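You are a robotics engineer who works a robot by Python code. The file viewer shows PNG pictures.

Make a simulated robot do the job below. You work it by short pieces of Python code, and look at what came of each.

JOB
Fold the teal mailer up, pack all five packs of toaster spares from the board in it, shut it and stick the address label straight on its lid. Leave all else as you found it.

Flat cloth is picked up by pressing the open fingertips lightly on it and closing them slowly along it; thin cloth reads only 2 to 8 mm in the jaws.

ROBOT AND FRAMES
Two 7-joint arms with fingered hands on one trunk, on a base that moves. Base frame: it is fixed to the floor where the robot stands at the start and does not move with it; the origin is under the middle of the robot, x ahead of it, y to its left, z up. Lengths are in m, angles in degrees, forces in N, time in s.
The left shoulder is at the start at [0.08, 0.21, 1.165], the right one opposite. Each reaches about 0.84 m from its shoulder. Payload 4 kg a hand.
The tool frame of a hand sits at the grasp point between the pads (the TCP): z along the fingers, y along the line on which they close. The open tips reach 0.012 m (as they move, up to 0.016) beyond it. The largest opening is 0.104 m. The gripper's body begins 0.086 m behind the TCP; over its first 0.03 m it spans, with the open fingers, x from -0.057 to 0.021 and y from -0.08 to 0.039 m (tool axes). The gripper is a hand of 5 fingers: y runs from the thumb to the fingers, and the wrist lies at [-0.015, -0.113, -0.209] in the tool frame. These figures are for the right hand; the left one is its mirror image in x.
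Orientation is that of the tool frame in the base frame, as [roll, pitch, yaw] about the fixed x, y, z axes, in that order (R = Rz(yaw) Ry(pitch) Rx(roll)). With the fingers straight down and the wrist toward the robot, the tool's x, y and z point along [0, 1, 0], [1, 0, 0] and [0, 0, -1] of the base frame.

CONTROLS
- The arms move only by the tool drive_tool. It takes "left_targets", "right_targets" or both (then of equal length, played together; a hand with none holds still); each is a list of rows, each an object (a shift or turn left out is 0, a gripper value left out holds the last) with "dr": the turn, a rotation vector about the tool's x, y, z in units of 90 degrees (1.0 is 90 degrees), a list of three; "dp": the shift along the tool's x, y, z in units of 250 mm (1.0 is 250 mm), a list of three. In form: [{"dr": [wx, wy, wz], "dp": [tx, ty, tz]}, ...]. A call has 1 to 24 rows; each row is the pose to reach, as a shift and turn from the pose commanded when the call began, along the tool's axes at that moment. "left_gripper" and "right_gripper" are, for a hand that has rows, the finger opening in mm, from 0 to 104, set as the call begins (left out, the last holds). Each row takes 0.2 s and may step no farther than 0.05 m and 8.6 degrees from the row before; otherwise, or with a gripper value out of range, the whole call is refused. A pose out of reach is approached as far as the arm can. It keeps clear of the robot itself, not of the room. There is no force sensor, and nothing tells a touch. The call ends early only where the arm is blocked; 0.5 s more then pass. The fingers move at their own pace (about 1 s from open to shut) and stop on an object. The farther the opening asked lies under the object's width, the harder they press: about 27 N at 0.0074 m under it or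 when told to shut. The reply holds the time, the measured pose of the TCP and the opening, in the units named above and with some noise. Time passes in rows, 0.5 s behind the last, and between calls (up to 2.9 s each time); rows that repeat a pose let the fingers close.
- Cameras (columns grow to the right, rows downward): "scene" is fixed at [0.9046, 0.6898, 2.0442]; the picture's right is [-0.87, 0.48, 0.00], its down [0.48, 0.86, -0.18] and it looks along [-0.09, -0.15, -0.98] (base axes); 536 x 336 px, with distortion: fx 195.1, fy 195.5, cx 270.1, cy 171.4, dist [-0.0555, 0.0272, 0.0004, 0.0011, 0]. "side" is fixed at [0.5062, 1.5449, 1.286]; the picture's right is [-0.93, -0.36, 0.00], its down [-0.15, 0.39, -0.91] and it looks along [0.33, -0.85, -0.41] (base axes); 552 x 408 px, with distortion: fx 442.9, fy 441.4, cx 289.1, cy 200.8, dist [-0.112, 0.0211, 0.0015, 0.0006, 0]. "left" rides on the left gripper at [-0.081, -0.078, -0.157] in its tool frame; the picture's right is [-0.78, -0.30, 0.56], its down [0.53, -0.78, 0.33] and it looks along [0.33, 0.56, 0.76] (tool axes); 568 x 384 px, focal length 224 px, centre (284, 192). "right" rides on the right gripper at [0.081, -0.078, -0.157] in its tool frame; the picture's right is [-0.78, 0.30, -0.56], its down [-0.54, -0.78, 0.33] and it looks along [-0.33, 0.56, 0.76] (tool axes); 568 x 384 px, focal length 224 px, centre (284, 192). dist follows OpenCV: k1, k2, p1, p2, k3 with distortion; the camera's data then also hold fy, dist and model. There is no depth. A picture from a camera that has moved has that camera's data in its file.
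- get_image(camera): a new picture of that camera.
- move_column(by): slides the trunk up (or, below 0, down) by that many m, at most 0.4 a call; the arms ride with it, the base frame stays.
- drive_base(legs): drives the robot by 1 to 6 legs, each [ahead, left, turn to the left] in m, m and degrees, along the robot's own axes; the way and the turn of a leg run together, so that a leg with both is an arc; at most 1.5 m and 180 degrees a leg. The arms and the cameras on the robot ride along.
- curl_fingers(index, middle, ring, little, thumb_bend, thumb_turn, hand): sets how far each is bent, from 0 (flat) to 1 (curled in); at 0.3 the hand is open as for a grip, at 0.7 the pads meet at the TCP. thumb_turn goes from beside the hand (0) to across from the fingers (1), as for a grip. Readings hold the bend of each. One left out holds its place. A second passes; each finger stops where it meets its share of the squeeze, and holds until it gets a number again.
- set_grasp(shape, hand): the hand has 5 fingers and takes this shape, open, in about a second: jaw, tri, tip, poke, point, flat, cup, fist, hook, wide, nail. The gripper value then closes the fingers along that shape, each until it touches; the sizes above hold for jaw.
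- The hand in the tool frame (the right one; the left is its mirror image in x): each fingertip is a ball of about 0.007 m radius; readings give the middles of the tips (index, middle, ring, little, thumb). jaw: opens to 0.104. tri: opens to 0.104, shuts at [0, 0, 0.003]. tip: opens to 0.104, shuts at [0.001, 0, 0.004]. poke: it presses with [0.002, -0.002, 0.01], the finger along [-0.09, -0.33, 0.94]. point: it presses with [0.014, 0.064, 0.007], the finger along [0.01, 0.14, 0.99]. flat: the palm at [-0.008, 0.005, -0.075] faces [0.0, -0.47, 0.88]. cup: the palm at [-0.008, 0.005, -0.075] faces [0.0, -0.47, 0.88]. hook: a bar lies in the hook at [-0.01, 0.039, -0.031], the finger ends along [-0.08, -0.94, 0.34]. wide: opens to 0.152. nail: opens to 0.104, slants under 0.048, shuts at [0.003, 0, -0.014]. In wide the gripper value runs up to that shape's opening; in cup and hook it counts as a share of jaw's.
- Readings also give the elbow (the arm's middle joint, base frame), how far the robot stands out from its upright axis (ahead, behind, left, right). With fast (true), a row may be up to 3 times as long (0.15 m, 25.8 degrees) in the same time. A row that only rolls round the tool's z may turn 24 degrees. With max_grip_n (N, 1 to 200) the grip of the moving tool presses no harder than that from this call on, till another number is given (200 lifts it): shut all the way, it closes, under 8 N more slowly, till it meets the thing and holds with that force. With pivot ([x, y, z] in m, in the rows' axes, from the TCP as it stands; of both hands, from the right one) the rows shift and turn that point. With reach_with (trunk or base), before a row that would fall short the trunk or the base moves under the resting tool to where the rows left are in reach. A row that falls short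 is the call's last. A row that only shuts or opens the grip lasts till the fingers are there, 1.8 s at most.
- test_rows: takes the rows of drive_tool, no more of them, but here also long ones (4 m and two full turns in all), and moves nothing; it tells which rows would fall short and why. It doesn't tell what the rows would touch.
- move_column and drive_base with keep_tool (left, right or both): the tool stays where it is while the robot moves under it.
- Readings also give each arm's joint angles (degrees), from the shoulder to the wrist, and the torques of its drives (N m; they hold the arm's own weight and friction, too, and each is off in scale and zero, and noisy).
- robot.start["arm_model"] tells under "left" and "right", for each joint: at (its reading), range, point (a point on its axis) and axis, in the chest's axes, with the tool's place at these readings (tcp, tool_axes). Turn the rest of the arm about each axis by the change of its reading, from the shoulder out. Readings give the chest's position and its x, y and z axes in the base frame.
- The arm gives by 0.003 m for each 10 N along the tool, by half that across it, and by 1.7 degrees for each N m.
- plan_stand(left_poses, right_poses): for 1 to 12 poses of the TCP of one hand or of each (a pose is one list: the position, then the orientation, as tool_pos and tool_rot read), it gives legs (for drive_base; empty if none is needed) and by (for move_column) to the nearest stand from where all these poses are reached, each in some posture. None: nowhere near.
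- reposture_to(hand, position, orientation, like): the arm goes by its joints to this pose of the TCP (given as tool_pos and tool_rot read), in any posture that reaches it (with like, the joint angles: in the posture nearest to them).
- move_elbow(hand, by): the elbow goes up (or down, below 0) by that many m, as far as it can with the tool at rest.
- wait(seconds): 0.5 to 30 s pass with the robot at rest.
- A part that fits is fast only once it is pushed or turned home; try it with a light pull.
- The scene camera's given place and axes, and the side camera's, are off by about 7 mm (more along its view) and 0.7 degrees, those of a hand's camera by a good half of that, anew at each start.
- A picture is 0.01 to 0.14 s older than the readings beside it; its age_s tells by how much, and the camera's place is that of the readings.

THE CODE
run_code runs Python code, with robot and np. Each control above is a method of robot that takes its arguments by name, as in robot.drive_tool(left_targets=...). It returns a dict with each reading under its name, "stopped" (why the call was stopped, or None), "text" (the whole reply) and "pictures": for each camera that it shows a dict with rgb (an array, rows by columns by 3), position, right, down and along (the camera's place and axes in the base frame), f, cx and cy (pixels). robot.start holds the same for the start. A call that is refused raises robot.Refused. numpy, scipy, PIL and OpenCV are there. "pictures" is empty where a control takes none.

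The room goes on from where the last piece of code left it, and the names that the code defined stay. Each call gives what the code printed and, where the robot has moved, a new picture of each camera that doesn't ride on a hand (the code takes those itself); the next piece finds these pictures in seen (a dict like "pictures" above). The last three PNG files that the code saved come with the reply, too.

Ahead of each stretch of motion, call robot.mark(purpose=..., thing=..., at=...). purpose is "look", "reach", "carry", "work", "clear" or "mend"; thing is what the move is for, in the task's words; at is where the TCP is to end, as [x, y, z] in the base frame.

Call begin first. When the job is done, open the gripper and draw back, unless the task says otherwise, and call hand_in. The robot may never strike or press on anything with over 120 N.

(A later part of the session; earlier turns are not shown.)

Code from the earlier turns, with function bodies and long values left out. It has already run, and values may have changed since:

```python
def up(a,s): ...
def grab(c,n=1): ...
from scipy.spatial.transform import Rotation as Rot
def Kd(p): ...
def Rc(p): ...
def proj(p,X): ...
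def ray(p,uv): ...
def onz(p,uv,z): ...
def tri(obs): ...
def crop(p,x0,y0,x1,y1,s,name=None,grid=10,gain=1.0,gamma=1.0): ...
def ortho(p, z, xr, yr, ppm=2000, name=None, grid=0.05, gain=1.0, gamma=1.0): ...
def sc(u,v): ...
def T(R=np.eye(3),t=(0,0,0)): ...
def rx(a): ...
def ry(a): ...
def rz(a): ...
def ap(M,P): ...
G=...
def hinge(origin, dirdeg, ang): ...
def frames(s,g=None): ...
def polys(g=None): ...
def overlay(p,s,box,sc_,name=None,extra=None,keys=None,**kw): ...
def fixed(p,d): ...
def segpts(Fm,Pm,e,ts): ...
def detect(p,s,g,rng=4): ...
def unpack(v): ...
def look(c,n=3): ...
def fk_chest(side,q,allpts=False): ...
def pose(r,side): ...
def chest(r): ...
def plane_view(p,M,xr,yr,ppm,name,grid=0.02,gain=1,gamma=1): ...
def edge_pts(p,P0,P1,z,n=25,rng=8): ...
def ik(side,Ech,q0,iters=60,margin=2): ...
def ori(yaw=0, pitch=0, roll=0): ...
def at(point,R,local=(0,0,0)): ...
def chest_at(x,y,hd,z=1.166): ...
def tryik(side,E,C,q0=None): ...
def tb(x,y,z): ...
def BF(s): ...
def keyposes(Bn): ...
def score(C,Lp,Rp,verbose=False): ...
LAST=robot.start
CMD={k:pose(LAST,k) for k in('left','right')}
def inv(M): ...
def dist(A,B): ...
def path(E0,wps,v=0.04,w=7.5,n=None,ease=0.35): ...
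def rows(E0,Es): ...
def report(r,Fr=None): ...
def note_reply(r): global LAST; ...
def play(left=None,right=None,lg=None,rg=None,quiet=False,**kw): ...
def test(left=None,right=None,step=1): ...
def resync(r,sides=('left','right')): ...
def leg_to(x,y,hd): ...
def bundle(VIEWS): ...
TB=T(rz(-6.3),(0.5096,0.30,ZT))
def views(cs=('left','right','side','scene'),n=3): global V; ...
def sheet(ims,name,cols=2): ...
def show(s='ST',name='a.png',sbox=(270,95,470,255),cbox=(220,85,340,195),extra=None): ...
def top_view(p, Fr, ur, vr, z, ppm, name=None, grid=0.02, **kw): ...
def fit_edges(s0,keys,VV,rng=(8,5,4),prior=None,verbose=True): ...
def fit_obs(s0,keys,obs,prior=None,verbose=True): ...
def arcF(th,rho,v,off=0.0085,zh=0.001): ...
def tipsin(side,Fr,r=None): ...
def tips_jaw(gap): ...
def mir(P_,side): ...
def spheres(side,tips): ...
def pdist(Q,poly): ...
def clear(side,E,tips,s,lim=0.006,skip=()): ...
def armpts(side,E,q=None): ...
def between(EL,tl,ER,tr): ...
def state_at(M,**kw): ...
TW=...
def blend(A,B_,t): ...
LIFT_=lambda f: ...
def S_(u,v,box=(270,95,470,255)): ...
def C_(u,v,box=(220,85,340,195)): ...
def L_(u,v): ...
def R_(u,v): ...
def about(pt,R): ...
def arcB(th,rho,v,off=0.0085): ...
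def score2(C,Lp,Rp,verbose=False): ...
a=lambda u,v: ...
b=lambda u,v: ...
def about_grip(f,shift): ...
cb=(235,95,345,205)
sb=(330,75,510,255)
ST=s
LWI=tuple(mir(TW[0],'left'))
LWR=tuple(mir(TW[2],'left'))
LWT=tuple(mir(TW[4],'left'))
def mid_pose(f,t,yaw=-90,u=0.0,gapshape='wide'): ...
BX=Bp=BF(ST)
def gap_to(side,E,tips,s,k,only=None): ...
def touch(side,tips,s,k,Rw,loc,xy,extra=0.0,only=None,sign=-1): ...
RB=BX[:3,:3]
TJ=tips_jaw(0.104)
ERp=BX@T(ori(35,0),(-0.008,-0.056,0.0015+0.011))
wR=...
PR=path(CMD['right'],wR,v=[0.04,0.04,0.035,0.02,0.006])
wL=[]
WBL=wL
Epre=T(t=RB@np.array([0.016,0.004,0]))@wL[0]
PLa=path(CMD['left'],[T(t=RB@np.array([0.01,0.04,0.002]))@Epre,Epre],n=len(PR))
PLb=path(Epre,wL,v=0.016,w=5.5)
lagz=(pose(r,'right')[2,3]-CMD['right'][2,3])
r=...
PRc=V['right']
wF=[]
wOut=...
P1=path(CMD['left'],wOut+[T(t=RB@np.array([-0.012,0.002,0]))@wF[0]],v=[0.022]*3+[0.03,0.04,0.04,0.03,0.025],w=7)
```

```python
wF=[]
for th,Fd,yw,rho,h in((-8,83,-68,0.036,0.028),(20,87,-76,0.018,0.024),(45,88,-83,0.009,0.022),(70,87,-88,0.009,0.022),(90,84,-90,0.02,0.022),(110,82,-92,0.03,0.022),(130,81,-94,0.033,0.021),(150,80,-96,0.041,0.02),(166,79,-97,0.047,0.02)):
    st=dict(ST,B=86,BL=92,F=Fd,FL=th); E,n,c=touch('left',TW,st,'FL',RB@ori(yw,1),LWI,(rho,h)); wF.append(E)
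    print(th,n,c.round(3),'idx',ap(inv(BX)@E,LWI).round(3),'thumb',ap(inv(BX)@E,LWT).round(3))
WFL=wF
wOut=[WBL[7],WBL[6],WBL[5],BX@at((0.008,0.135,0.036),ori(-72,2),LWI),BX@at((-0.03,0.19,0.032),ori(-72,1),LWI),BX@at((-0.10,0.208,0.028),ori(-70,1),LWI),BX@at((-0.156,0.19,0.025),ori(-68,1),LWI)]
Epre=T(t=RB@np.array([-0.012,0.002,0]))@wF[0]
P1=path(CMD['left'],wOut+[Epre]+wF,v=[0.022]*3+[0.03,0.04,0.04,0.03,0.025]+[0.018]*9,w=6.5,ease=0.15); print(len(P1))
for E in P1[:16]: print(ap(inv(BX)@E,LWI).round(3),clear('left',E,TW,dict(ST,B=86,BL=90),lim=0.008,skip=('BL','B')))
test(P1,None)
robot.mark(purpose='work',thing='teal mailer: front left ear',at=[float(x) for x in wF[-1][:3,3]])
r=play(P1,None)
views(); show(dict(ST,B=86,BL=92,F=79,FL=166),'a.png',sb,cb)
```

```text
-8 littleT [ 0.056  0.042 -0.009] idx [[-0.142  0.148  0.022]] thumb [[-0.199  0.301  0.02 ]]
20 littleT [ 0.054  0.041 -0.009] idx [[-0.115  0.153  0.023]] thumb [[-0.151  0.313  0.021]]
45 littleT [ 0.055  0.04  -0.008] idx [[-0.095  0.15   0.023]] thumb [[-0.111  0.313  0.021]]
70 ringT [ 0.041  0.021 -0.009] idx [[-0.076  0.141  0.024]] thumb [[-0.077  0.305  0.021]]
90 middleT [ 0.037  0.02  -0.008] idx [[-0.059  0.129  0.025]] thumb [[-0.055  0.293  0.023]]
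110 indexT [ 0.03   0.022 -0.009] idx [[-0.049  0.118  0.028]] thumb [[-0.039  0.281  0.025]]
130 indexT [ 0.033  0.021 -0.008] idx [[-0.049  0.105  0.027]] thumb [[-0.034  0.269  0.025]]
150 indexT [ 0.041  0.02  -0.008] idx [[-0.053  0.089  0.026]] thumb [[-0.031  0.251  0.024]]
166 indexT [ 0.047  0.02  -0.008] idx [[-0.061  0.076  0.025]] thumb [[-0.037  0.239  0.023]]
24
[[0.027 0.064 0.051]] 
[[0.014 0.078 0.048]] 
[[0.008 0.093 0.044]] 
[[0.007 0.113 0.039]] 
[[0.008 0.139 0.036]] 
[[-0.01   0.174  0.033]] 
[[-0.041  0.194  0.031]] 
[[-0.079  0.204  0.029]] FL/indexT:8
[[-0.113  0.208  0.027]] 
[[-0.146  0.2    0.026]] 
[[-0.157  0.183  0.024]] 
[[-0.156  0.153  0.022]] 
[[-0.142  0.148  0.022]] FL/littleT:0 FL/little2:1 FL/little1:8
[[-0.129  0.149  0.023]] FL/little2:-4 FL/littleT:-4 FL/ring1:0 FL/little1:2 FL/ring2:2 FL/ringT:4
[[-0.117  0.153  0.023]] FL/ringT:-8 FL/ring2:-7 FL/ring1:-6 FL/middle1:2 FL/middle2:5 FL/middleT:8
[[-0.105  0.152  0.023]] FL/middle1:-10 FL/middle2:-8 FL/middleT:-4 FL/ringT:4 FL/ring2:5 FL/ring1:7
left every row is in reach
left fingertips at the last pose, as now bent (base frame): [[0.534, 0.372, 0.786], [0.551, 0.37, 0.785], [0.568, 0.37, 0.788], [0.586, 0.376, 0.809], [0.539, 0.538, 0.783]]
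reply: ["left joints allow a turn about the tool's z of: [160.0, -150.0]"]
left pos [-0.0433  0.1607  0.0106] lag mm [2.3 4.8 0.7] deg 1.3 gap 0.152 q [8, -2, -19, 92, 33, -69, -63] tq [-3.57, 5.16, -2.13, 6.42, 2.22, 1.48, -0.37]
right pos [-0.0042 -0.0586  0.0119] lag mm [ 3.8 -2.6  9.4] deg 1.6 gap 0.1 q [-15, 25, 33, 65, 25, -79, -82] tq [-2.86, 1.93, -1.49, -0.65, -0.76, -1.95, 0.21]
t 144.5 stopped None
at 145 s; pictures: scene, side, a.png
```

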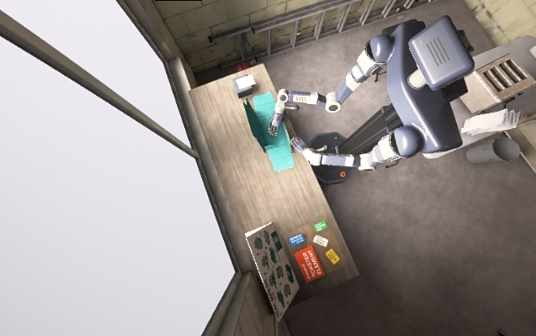

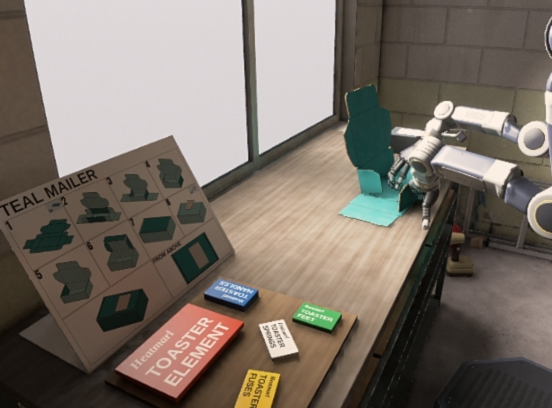

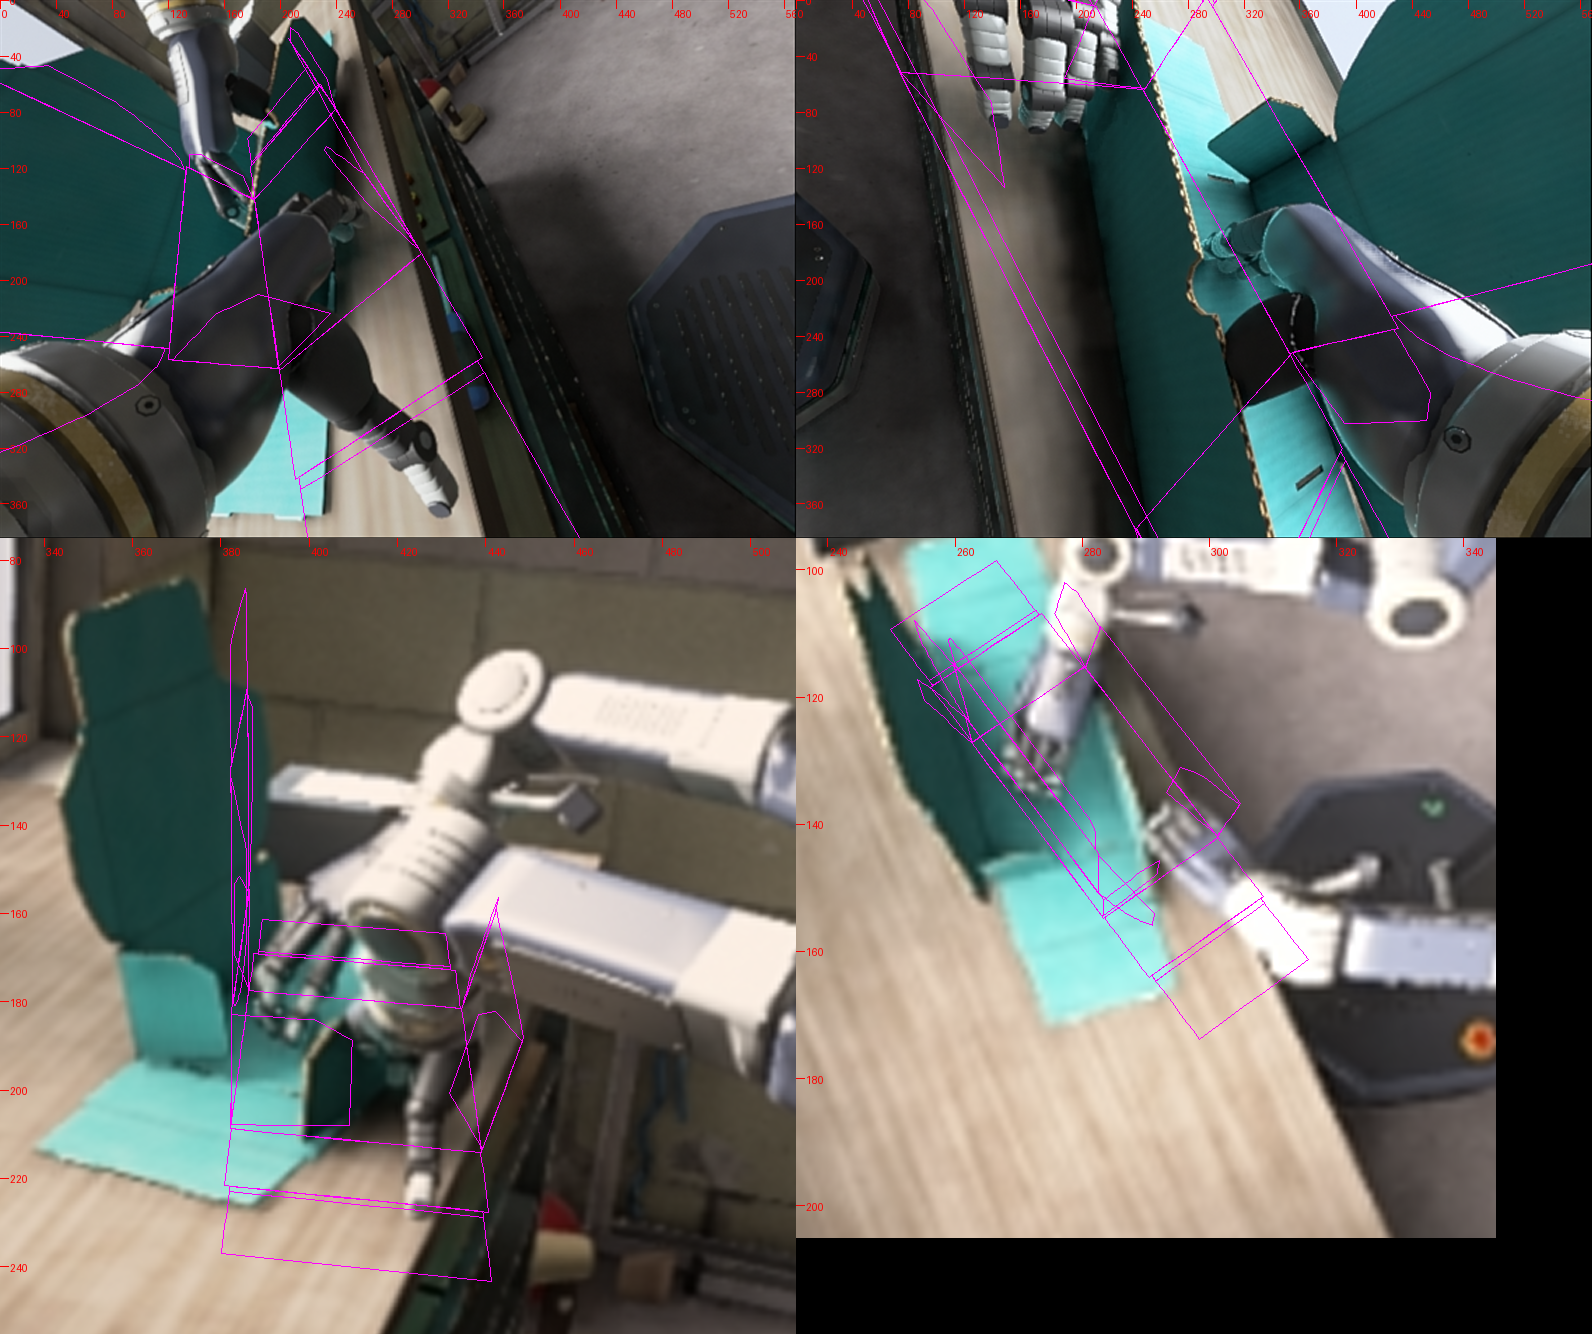

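```python
PLc,PRc,PS,PC=V['left'],V['right'],V['side'],V['scene']
obs=[(PS,'IL',(G['hi'],-G['ai']),S_(37,1146,sb)),(PS,'IL',(G['hi'],G['ai']),S_(250,1205,sb)),(PC,'IL',(G['hi'],-G['ai']),C_(1052,1026,cb)),(PC,'IL',(G['hi'],G['ai']),C_(1174,988,cb)),
     (PLc,'IL',(G['hi'],G['ai']),L_(324,514)),(PS,'BL',(G['le'],-0.003),S_(226,1060,sb)),(PS,'FL',(G['le'],0.003),S_(305,1136,sb)),(PS,'FL',(G['le'],G['he']-0.016),S_(306,1060,sb)),
     (PS,'B',(G['hb'],0.12),S_(119,953,sb)),(PS,'B',(0,0.12),S_(135,1058,sb)),(PRc,'B',(0,0.12),R_(1249,181)),(PRc,'B',(G['hb'],0.12),R_(1333,137)),(PRc,'BL',(G['le'],-0.003),R_(1208,146))]
s=fit_obs(dict(ST,x=0.66,y=0.27,yaw=-12,B=85,BL=80,FL=10,F=92),['x','y','yaw','B','BL','F','FL'],obs,prior={'x':100,'y':100})
sb=(320,75,500,255); cb=(225,70,335,180)
show(s,'a.png',sb,cb)
crop(PS,325,150,445,240,11,'b.png',gamma=0.7)
crop(PC,220,65,300,145,14,'c.png')
print(tipsin('left',BF(s)).round(3),tipsin('right',BF(s)).round(3))
```

```text
x 0.6461(0.003) y 0.2425(0.0007) yaw -11.81(0.6) B 72.67(1) BL 86.22(1) F 94.09(4) FL 5.613(3) | res [-1.7  0.6  0.8  0.5 -1.2 -0.2  0.4 -0.4 -1.5 -0.5  1.1 -3.  -0.2  1.5
  0.1 -0.9 -2.  -1.6  0.2 -0.3 -0.8  0.8 -0.4 -1.8 -0.3 -0.2]
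[[-0.135  0.109  0.028]
 [-0.117  0.111  0.027]
 [-0.102  0.114  0.03 ]
 [-0.085  0.126  0.05 ]
 [-0.167  0.272  0.024]] [[-0.009  0.046  0.011]
 [ 0.007  0.034  0.01 ]
 [ 0.018  0.027  0.013]
 [ 0.029  0.015  0.033]
 [-0.072 -0.055  0.009]]
at 145 s; pictures: a.png, b.png, c.png
```

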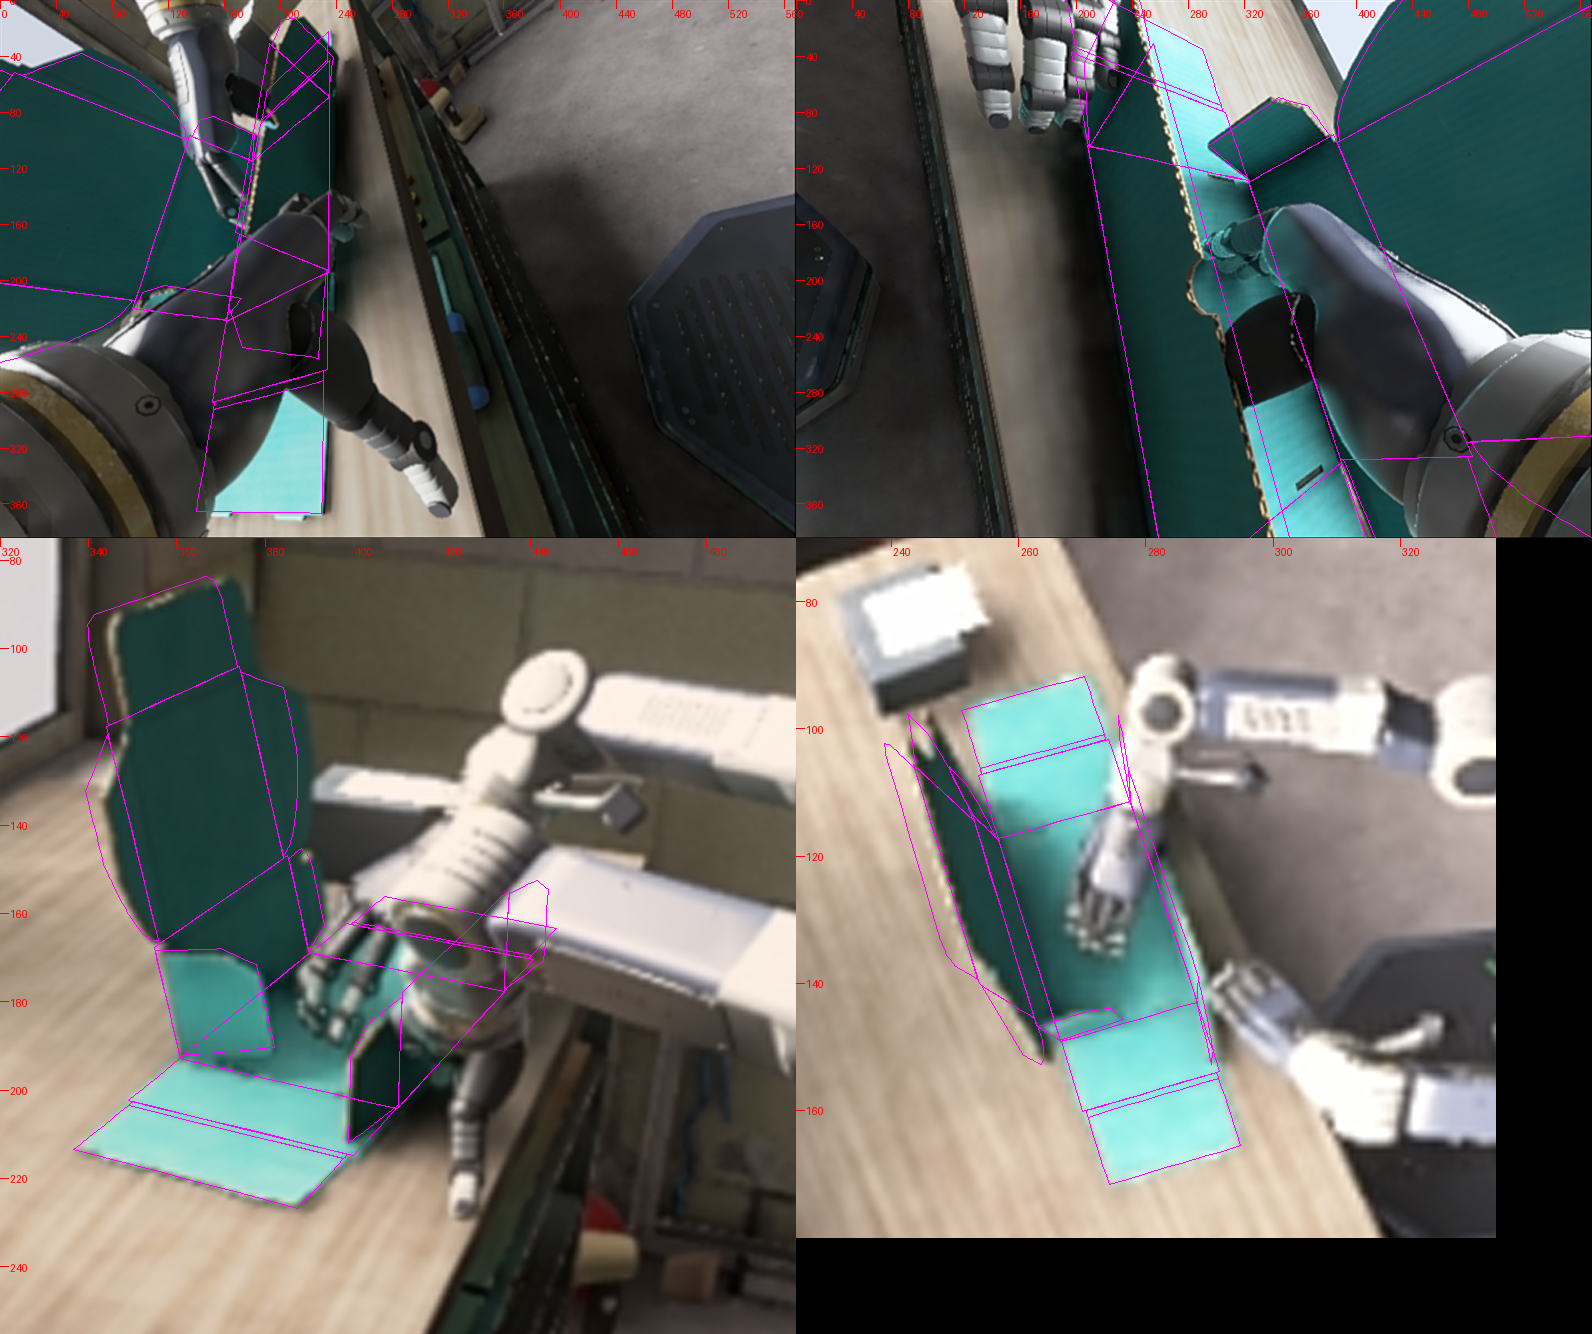

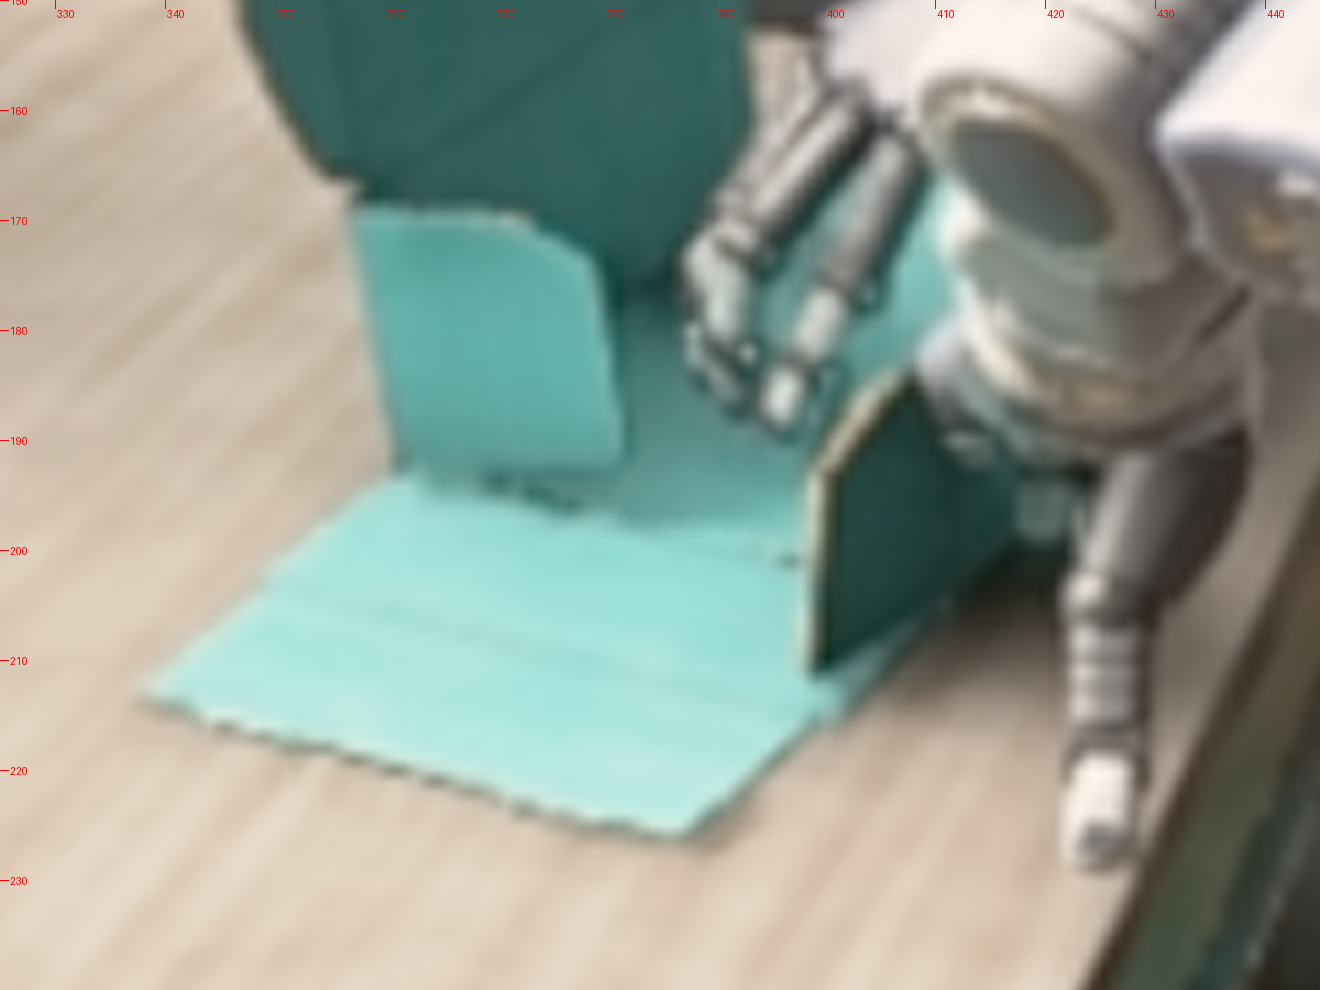

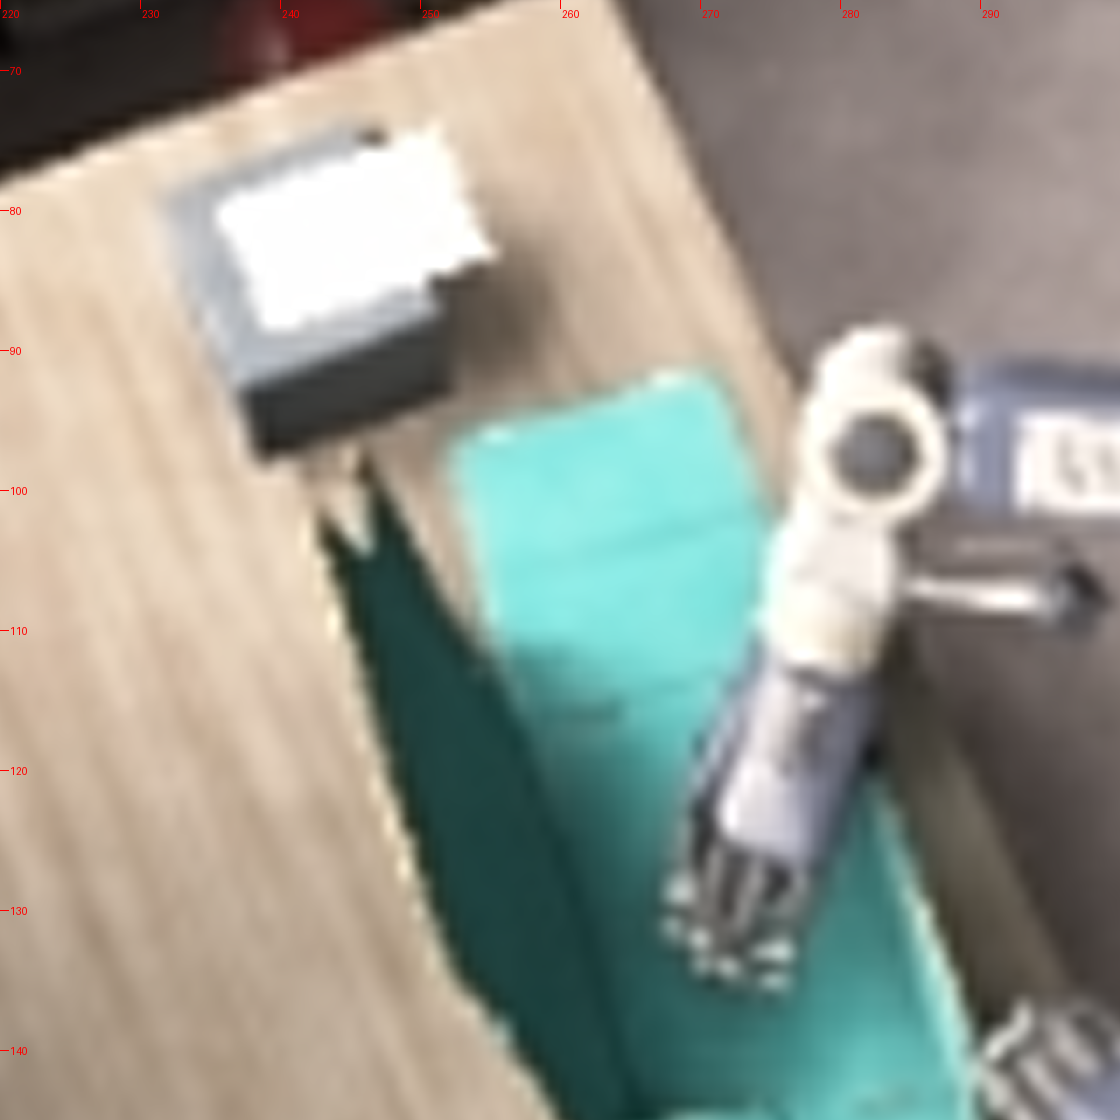

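```python
crop(PRc,110,0,310,150,7,'b.png',gamma=0.6)
crop(PLc,140,100,340,300,6,'c.png',gamma=0.6)
print(LAST['left_fingertips'],LAST['left_bend'],LAST['right_fingertips'],LAST['right_bend'])
s2=dict(s,F=88,FL=8,B=76)
print(clear('left',pose(LAST,'left'),mir(np.array(LAST['left_fingertips']),'left'),s2,lim=0.01))
print(clear('right',pose(LAST,'right'),np.array(LAST['right_fingertips']),s2,lim=0.01))
```

```text
[[-0.0063, 0.0819, -0.015], [0.0113, 0.0837, -0.0141], [0.0269, 0.0843, -0.0168], [0.0465, 0.0771, -0.0369], [-0.0009, -0.0842, -0.0156]] [0.14, 0.16, 0.13, 0.0, 0.0, 1.0] [[0.0065, 0.0586, 0.0019], [-0.0133, 0.0586, 0.0033], [-0.0262, 0.0596, 0.0006], [-0.0427, 0.0573, -0.0192], [-0.0031, -0.0598, 0.0014]] [0.3, 0.3, 0.3, 0.3, 0.18, 0.99]
FL/littleT:-1 F/littleT:0 FL/little2:1 F/little2:6 FL/little1:9
F/thumbT:-4 F/thumb:-3 base/thumbT:-2 base/middleT:0 table/thumbT:1 base/indexT:1 table/middleT:3
at 145 s; pictures: b.png, c.png
```

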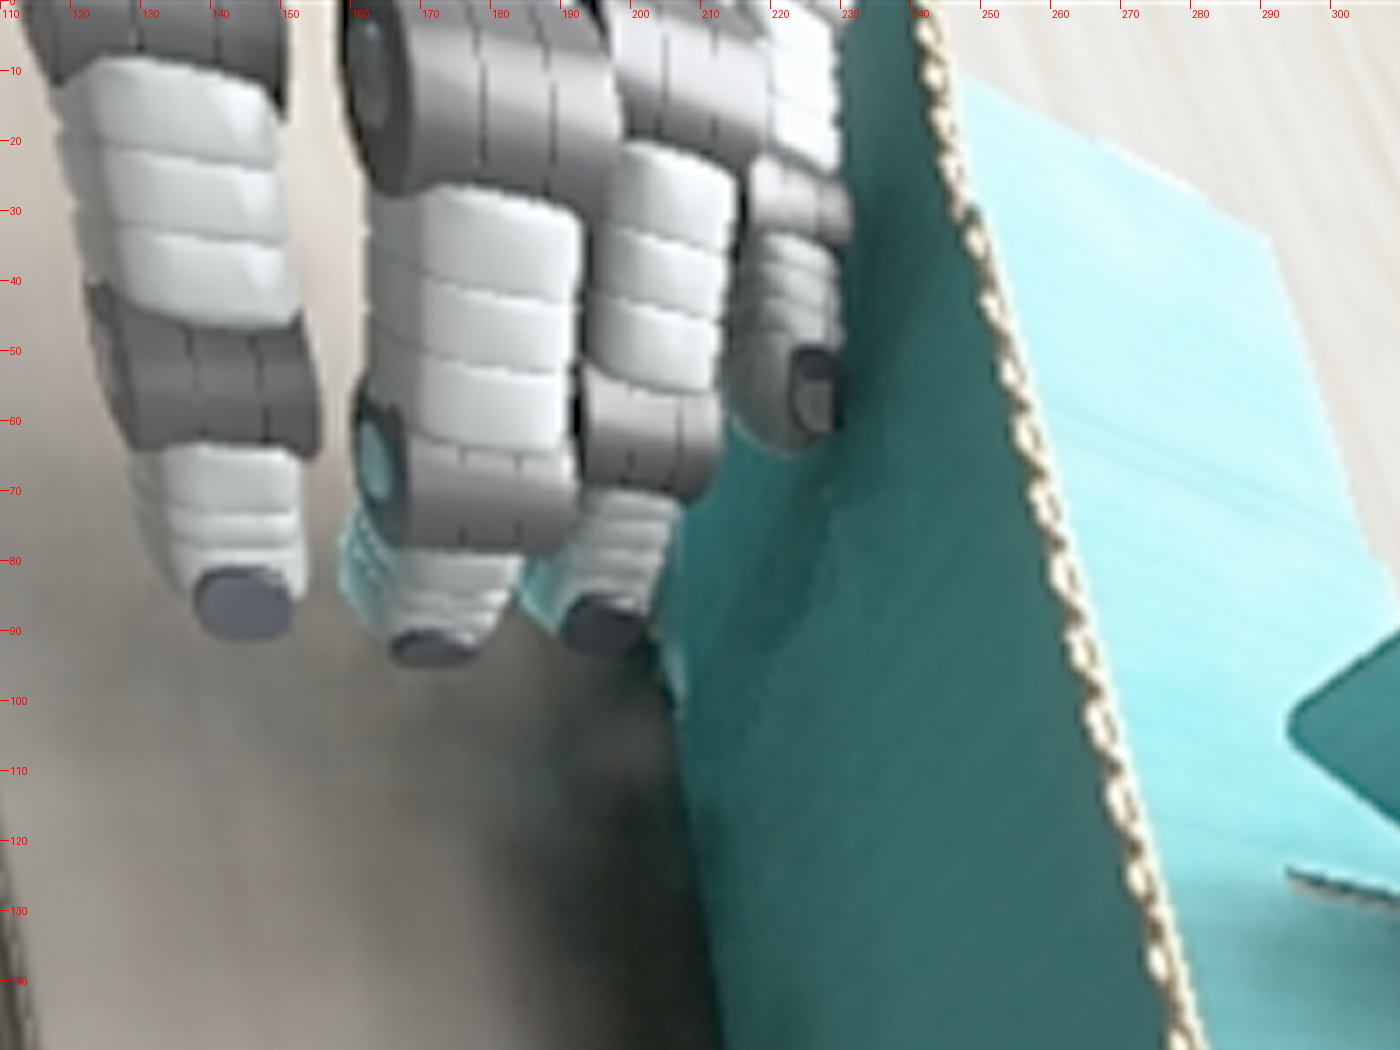

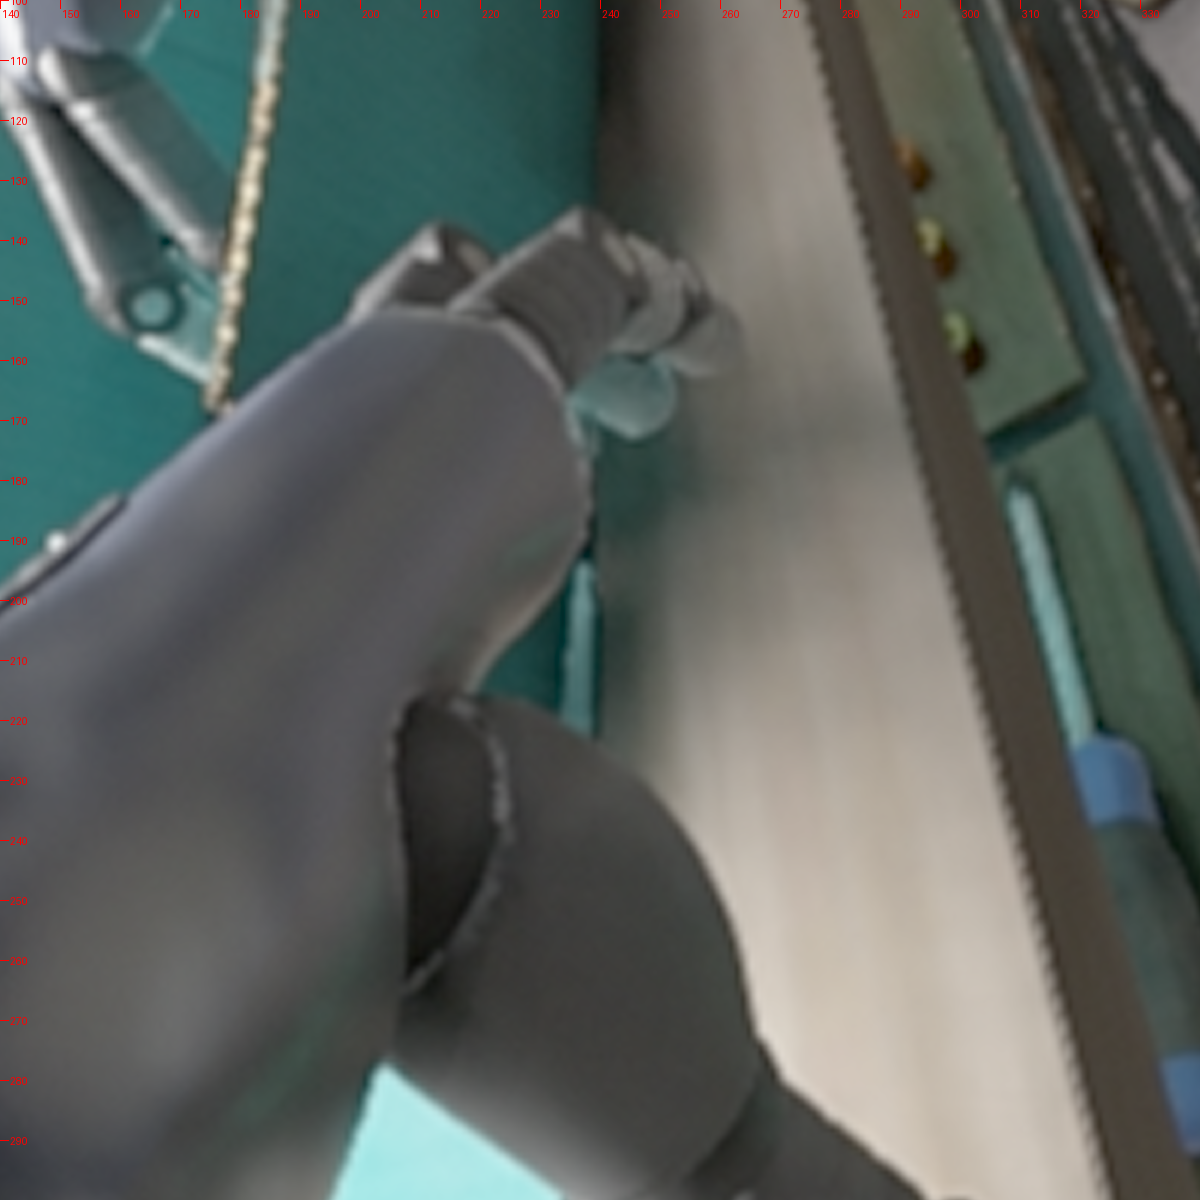

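```python
r=robot.get_image(camera='left'); print(r.keys()); 
try: report(r,BX)
except Exception as e: print(e)
```

```text
dict_keys(['stopped', 'text', 'taken', 'pictures'])
'left_tool_rot'
at 145 s; pictures: none, as the robot has not moved
```

```python
print(r['text'][:600])
def jac(side,q):
    C=chest(LAST); E,pts,axs=fk_chest(side,np.array(q,float),True); E=C@E; pts=ap(C,pts); axs=axs@C[:3,:3].T
    return np.vstack([np.cross(axs,E[:3,3]-pts).T,axs.T]),E,pts
def wrench(side,dq,q=None):
    J,E,pts=jac(side,LAST[side+'_joint angles'] if q is None else q); w=np.linalg.lstsq(J.T,-np.array(dq),rcond=None)[0]; return w,E,J.T@w+np.array(dq)
Bn=BF(s)
w,E,res=wrench('right',np.array(LAST['right_joint torques'])-[-0.32,3.7,-0.3,0.52,-1.54,0.62,0.1]); print('R change: F',Bn[:3,:3].T@w[:3],'M',Bn[:3,:3].T@w[3:],res.round(2))
w,E,res=wrench('left',np.array(LAST['left_joint torques'])-[-0.24,5.0,0.6,6.4,0.6,0.8,-0.15]); print('L: F',Bn[:3,:3].T@w[:3],'M',Bn[:3,:3].T@w[3:],res.round(2),'TCP',ap(inv(Bn),E[:3,3]))
F_=Bn[:3,:3].T@w[:3]; M_=Bn[:3,:3].T@w[3:]; print('line of action through',ap(inv(Bn),E[:3,3])+np.cross(F_,M_)/(F_@F_))
for side in('left','right'):
    print(side,'rot lag',np.degrees(Bn[:3,:3].T@Rot.from_matrix(pose(LAST,side)[:3,:3]@CMD[side][:3,:3].T).as_rotvec()).round(2))
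C_s,Rr,N=spheres('left',TW); Wb=ap(inv(Bn)@pose(LAST,'left'),C_s)
for n,wv,rr in zip(N,Wb,Rr):
    if n in('palm','little1'): print(n,wv.round(3),rr)
```

```text
taken
R change: F [ 7.5932 -4.5708 -4.0537] M [-0.2344 -0.161  -0.5062] [-0.    0.    0.01  0.   -0.   -0.   -0.  ]
L: F [-1.2711 10.8332  2.9207] M [-0.0037  0.1818  0.3385] [-0.38  0.    0.37 -0.    0.01  0.01  0.01] TCP [[-0.1479  0.1905  0.0108]]
line of action through [[-0.1233  0.1938  0.0093]]
left rot lag [-0.67 -0.66  0.9 ]
right rot lag [ 0.91 -1.29 -0.29]
little1 [-0.102  0.19   0.098] 0.009
little1 [-0.1    0.182  0.092] 0.009
little1 [-0.098  0.173  0.086] 0.009
little1 [-0.095  0.164  0.08 ] 0.009
little1 [-0.093  0.155  0.074] 0.009
palm [-0.153  0.174  0.095] 0.013
palm [-0.155  0.19   0.102] 0.014249999999999999
palm [-0.157  0.205  0.109] 0.0155
palm [-0.159  0.22   0.116] 0.01675
palm [-0.161  0.235  0.123] 0.018
palm [-0.128  0.18   0.095] 0.013
palm [-0.131  0.195  0.102] 0.014249999999999999
palm [-0.135  0.21   0.109] 0.0155
palm [-0.138  0.225  0.116] 0.01675
palm [-0.142  0.239  0.123] 0.018
palm [-0.102  0.186  0.095] 0.013
palm [-0.107  0.201  0.102] 0.014249999999999999
palm [-0.112  0.215  0.109] 0.0155
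palm [-0.117  0.23   0.116] 0.01675
palm [-0.122  0.244  0.123] 0.018
at 145 s; pictures: none, as the robot has not moved
```

```python
ST.update(x=s['x'],y=s['y'],yaw=s['yaw'],B=75,BL=86,F=88,FL=6); BX=Bp=BF(ST); RB=BX[:3,:3]
print('table',ap(inv(TB),BX[:3,3]))
E0=CMD['left']
Est=BX@at((-0.105,0.19,0.02),ori(-22,-2),LWR)
wps=[T(t=RB@np.array([-0.001,0.012,0]))@E0,T(t=RB@np.array([-0.016,0.026,0.001]))@E0,BX@at((-0.115,0.172,0.026),ori(-50,-1),LWR),Est]
P1=path(E0,wps,v=[0.008,0.015,0.03,0.03],w=7.5); ERm=pose(LAST,'right')
for E in P1: print(ap(inv(BX)@E,LWR).round(3),clear('left',E,TW,ST,lim=0.008),np.round(armpts('left',E)[0]),between(E,TW,ERm,TJ))
test(P1,None)
```

```text
table [[ 0.142  -0.0422  0.    ]]
[[-0.103  0.115  0.026]] FL/littleT:2 FL/little2:4 F/littleT:4 FL/little1:8 [  7.  -0. -19.  91.  33. -71. -62.] L littleT - R index1 97 mm
[[-0.104  0.121  0.026]] FL/littleT:4 FL/little2:6 [  8.  -1. -19.  91.  33. -71. -64.] L littleT - R index1 103 mm
[[-0.111  0.131  0.026]]  [  9.  -3. -17.  93.  33. -72. -65.] L littleT - R index1 115 mm
[[-0.119  0.139  0.027]]  [  9.  -6. -17.  96.  32. -72. -64.] L littleT - R index1 127 mm
[[-0.118  0.149  0.027]]  [  9. -11. -17.  99.  28. -67. -57.] L ringT - R index2 135 mm
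[[-0.118  0.159  0.027]]  [  9. -15. -18. 102.  23. -63. -49.] L ringT - R index2 141 mm
[[-0.116  0.168  0.026]]  [  9. -18. -20. 104.  16. -58. -40.] L ringT - R index2 147 mm
[[-0.113  0.177  0.026]]  [  9. -20. -23. 106.   9. -55. -29.] L camera - R forearm 131 mm
[[-0.111  0.183  0.025]]  [ 10. -21. -27. 106.   1. -52. -18.] L camera - R forearm 114 mm
[[-0.109  0.186  0.023]]  [ 12. -22. -32. 105.  -8. -51.  -6.] L camera - R forearm 98 mm
[[-0.107  0.189  0.021]]  [ 14. -22. -36. 104. -15. -51.   5.] L camera - R forearm 84 mm
[[-0.105  0.19   0.02 ]]  [ 15. -21. -40. 103. -22. -52.  14.] L camera - R forearm 74 mm
left every row is in reach
left fingertips at the last pose, as now bent (base frame): [[0.564, 0.422, 0.78], [0.575, 0.435, 0.779], [0.584, 0.448, 0.782], [0.589, 0.467, 0.803], [0.429, 0.518, 0.786]]
at 145 s; pictures: scene, side
```

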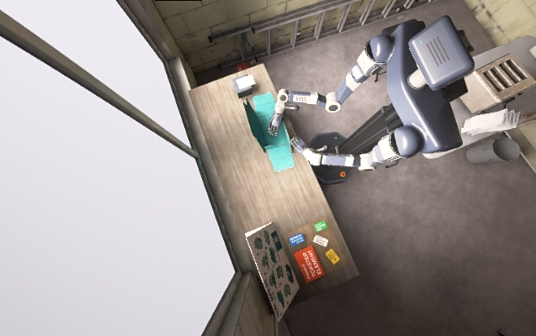

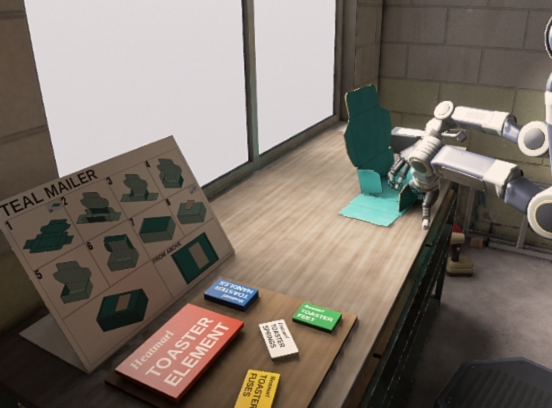

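```python
robot.mark(purpose='mend',thing='teal mailer: front left ear',at=[float(x) for x in Est[:3,3]])
r=play(P1,None)
views(); show(ST,'a.png',sb,cb)
```

```text
reply: ["left joints allow a turn about the tool's z of: [240.0, 0.0]"]
left pos [-0.1905  0.1941  0.0088] lag mm [ 1.  -0.7  0.4] deg 0.2 gap 0.152 q [26, -26, -45, 103, -22, -49, 6] tq [-0.16, -0.72, -0.92, 5.48, -0.17, 0.73, -0.15]
right pos [-0.0398 -0.0058  0.0113] lag mm [ 3.5 -1.9  8.8] deg 1.6 gap 0.1015 q [-16, 24, 32, 66, 25, -79, -82] tq [-1.9, 2.64, -1.0, -0.55, -1.09, -1.41, 0.22]
t 147.4 stopped None
at 147 s; pictures: scene, side, a.png
```

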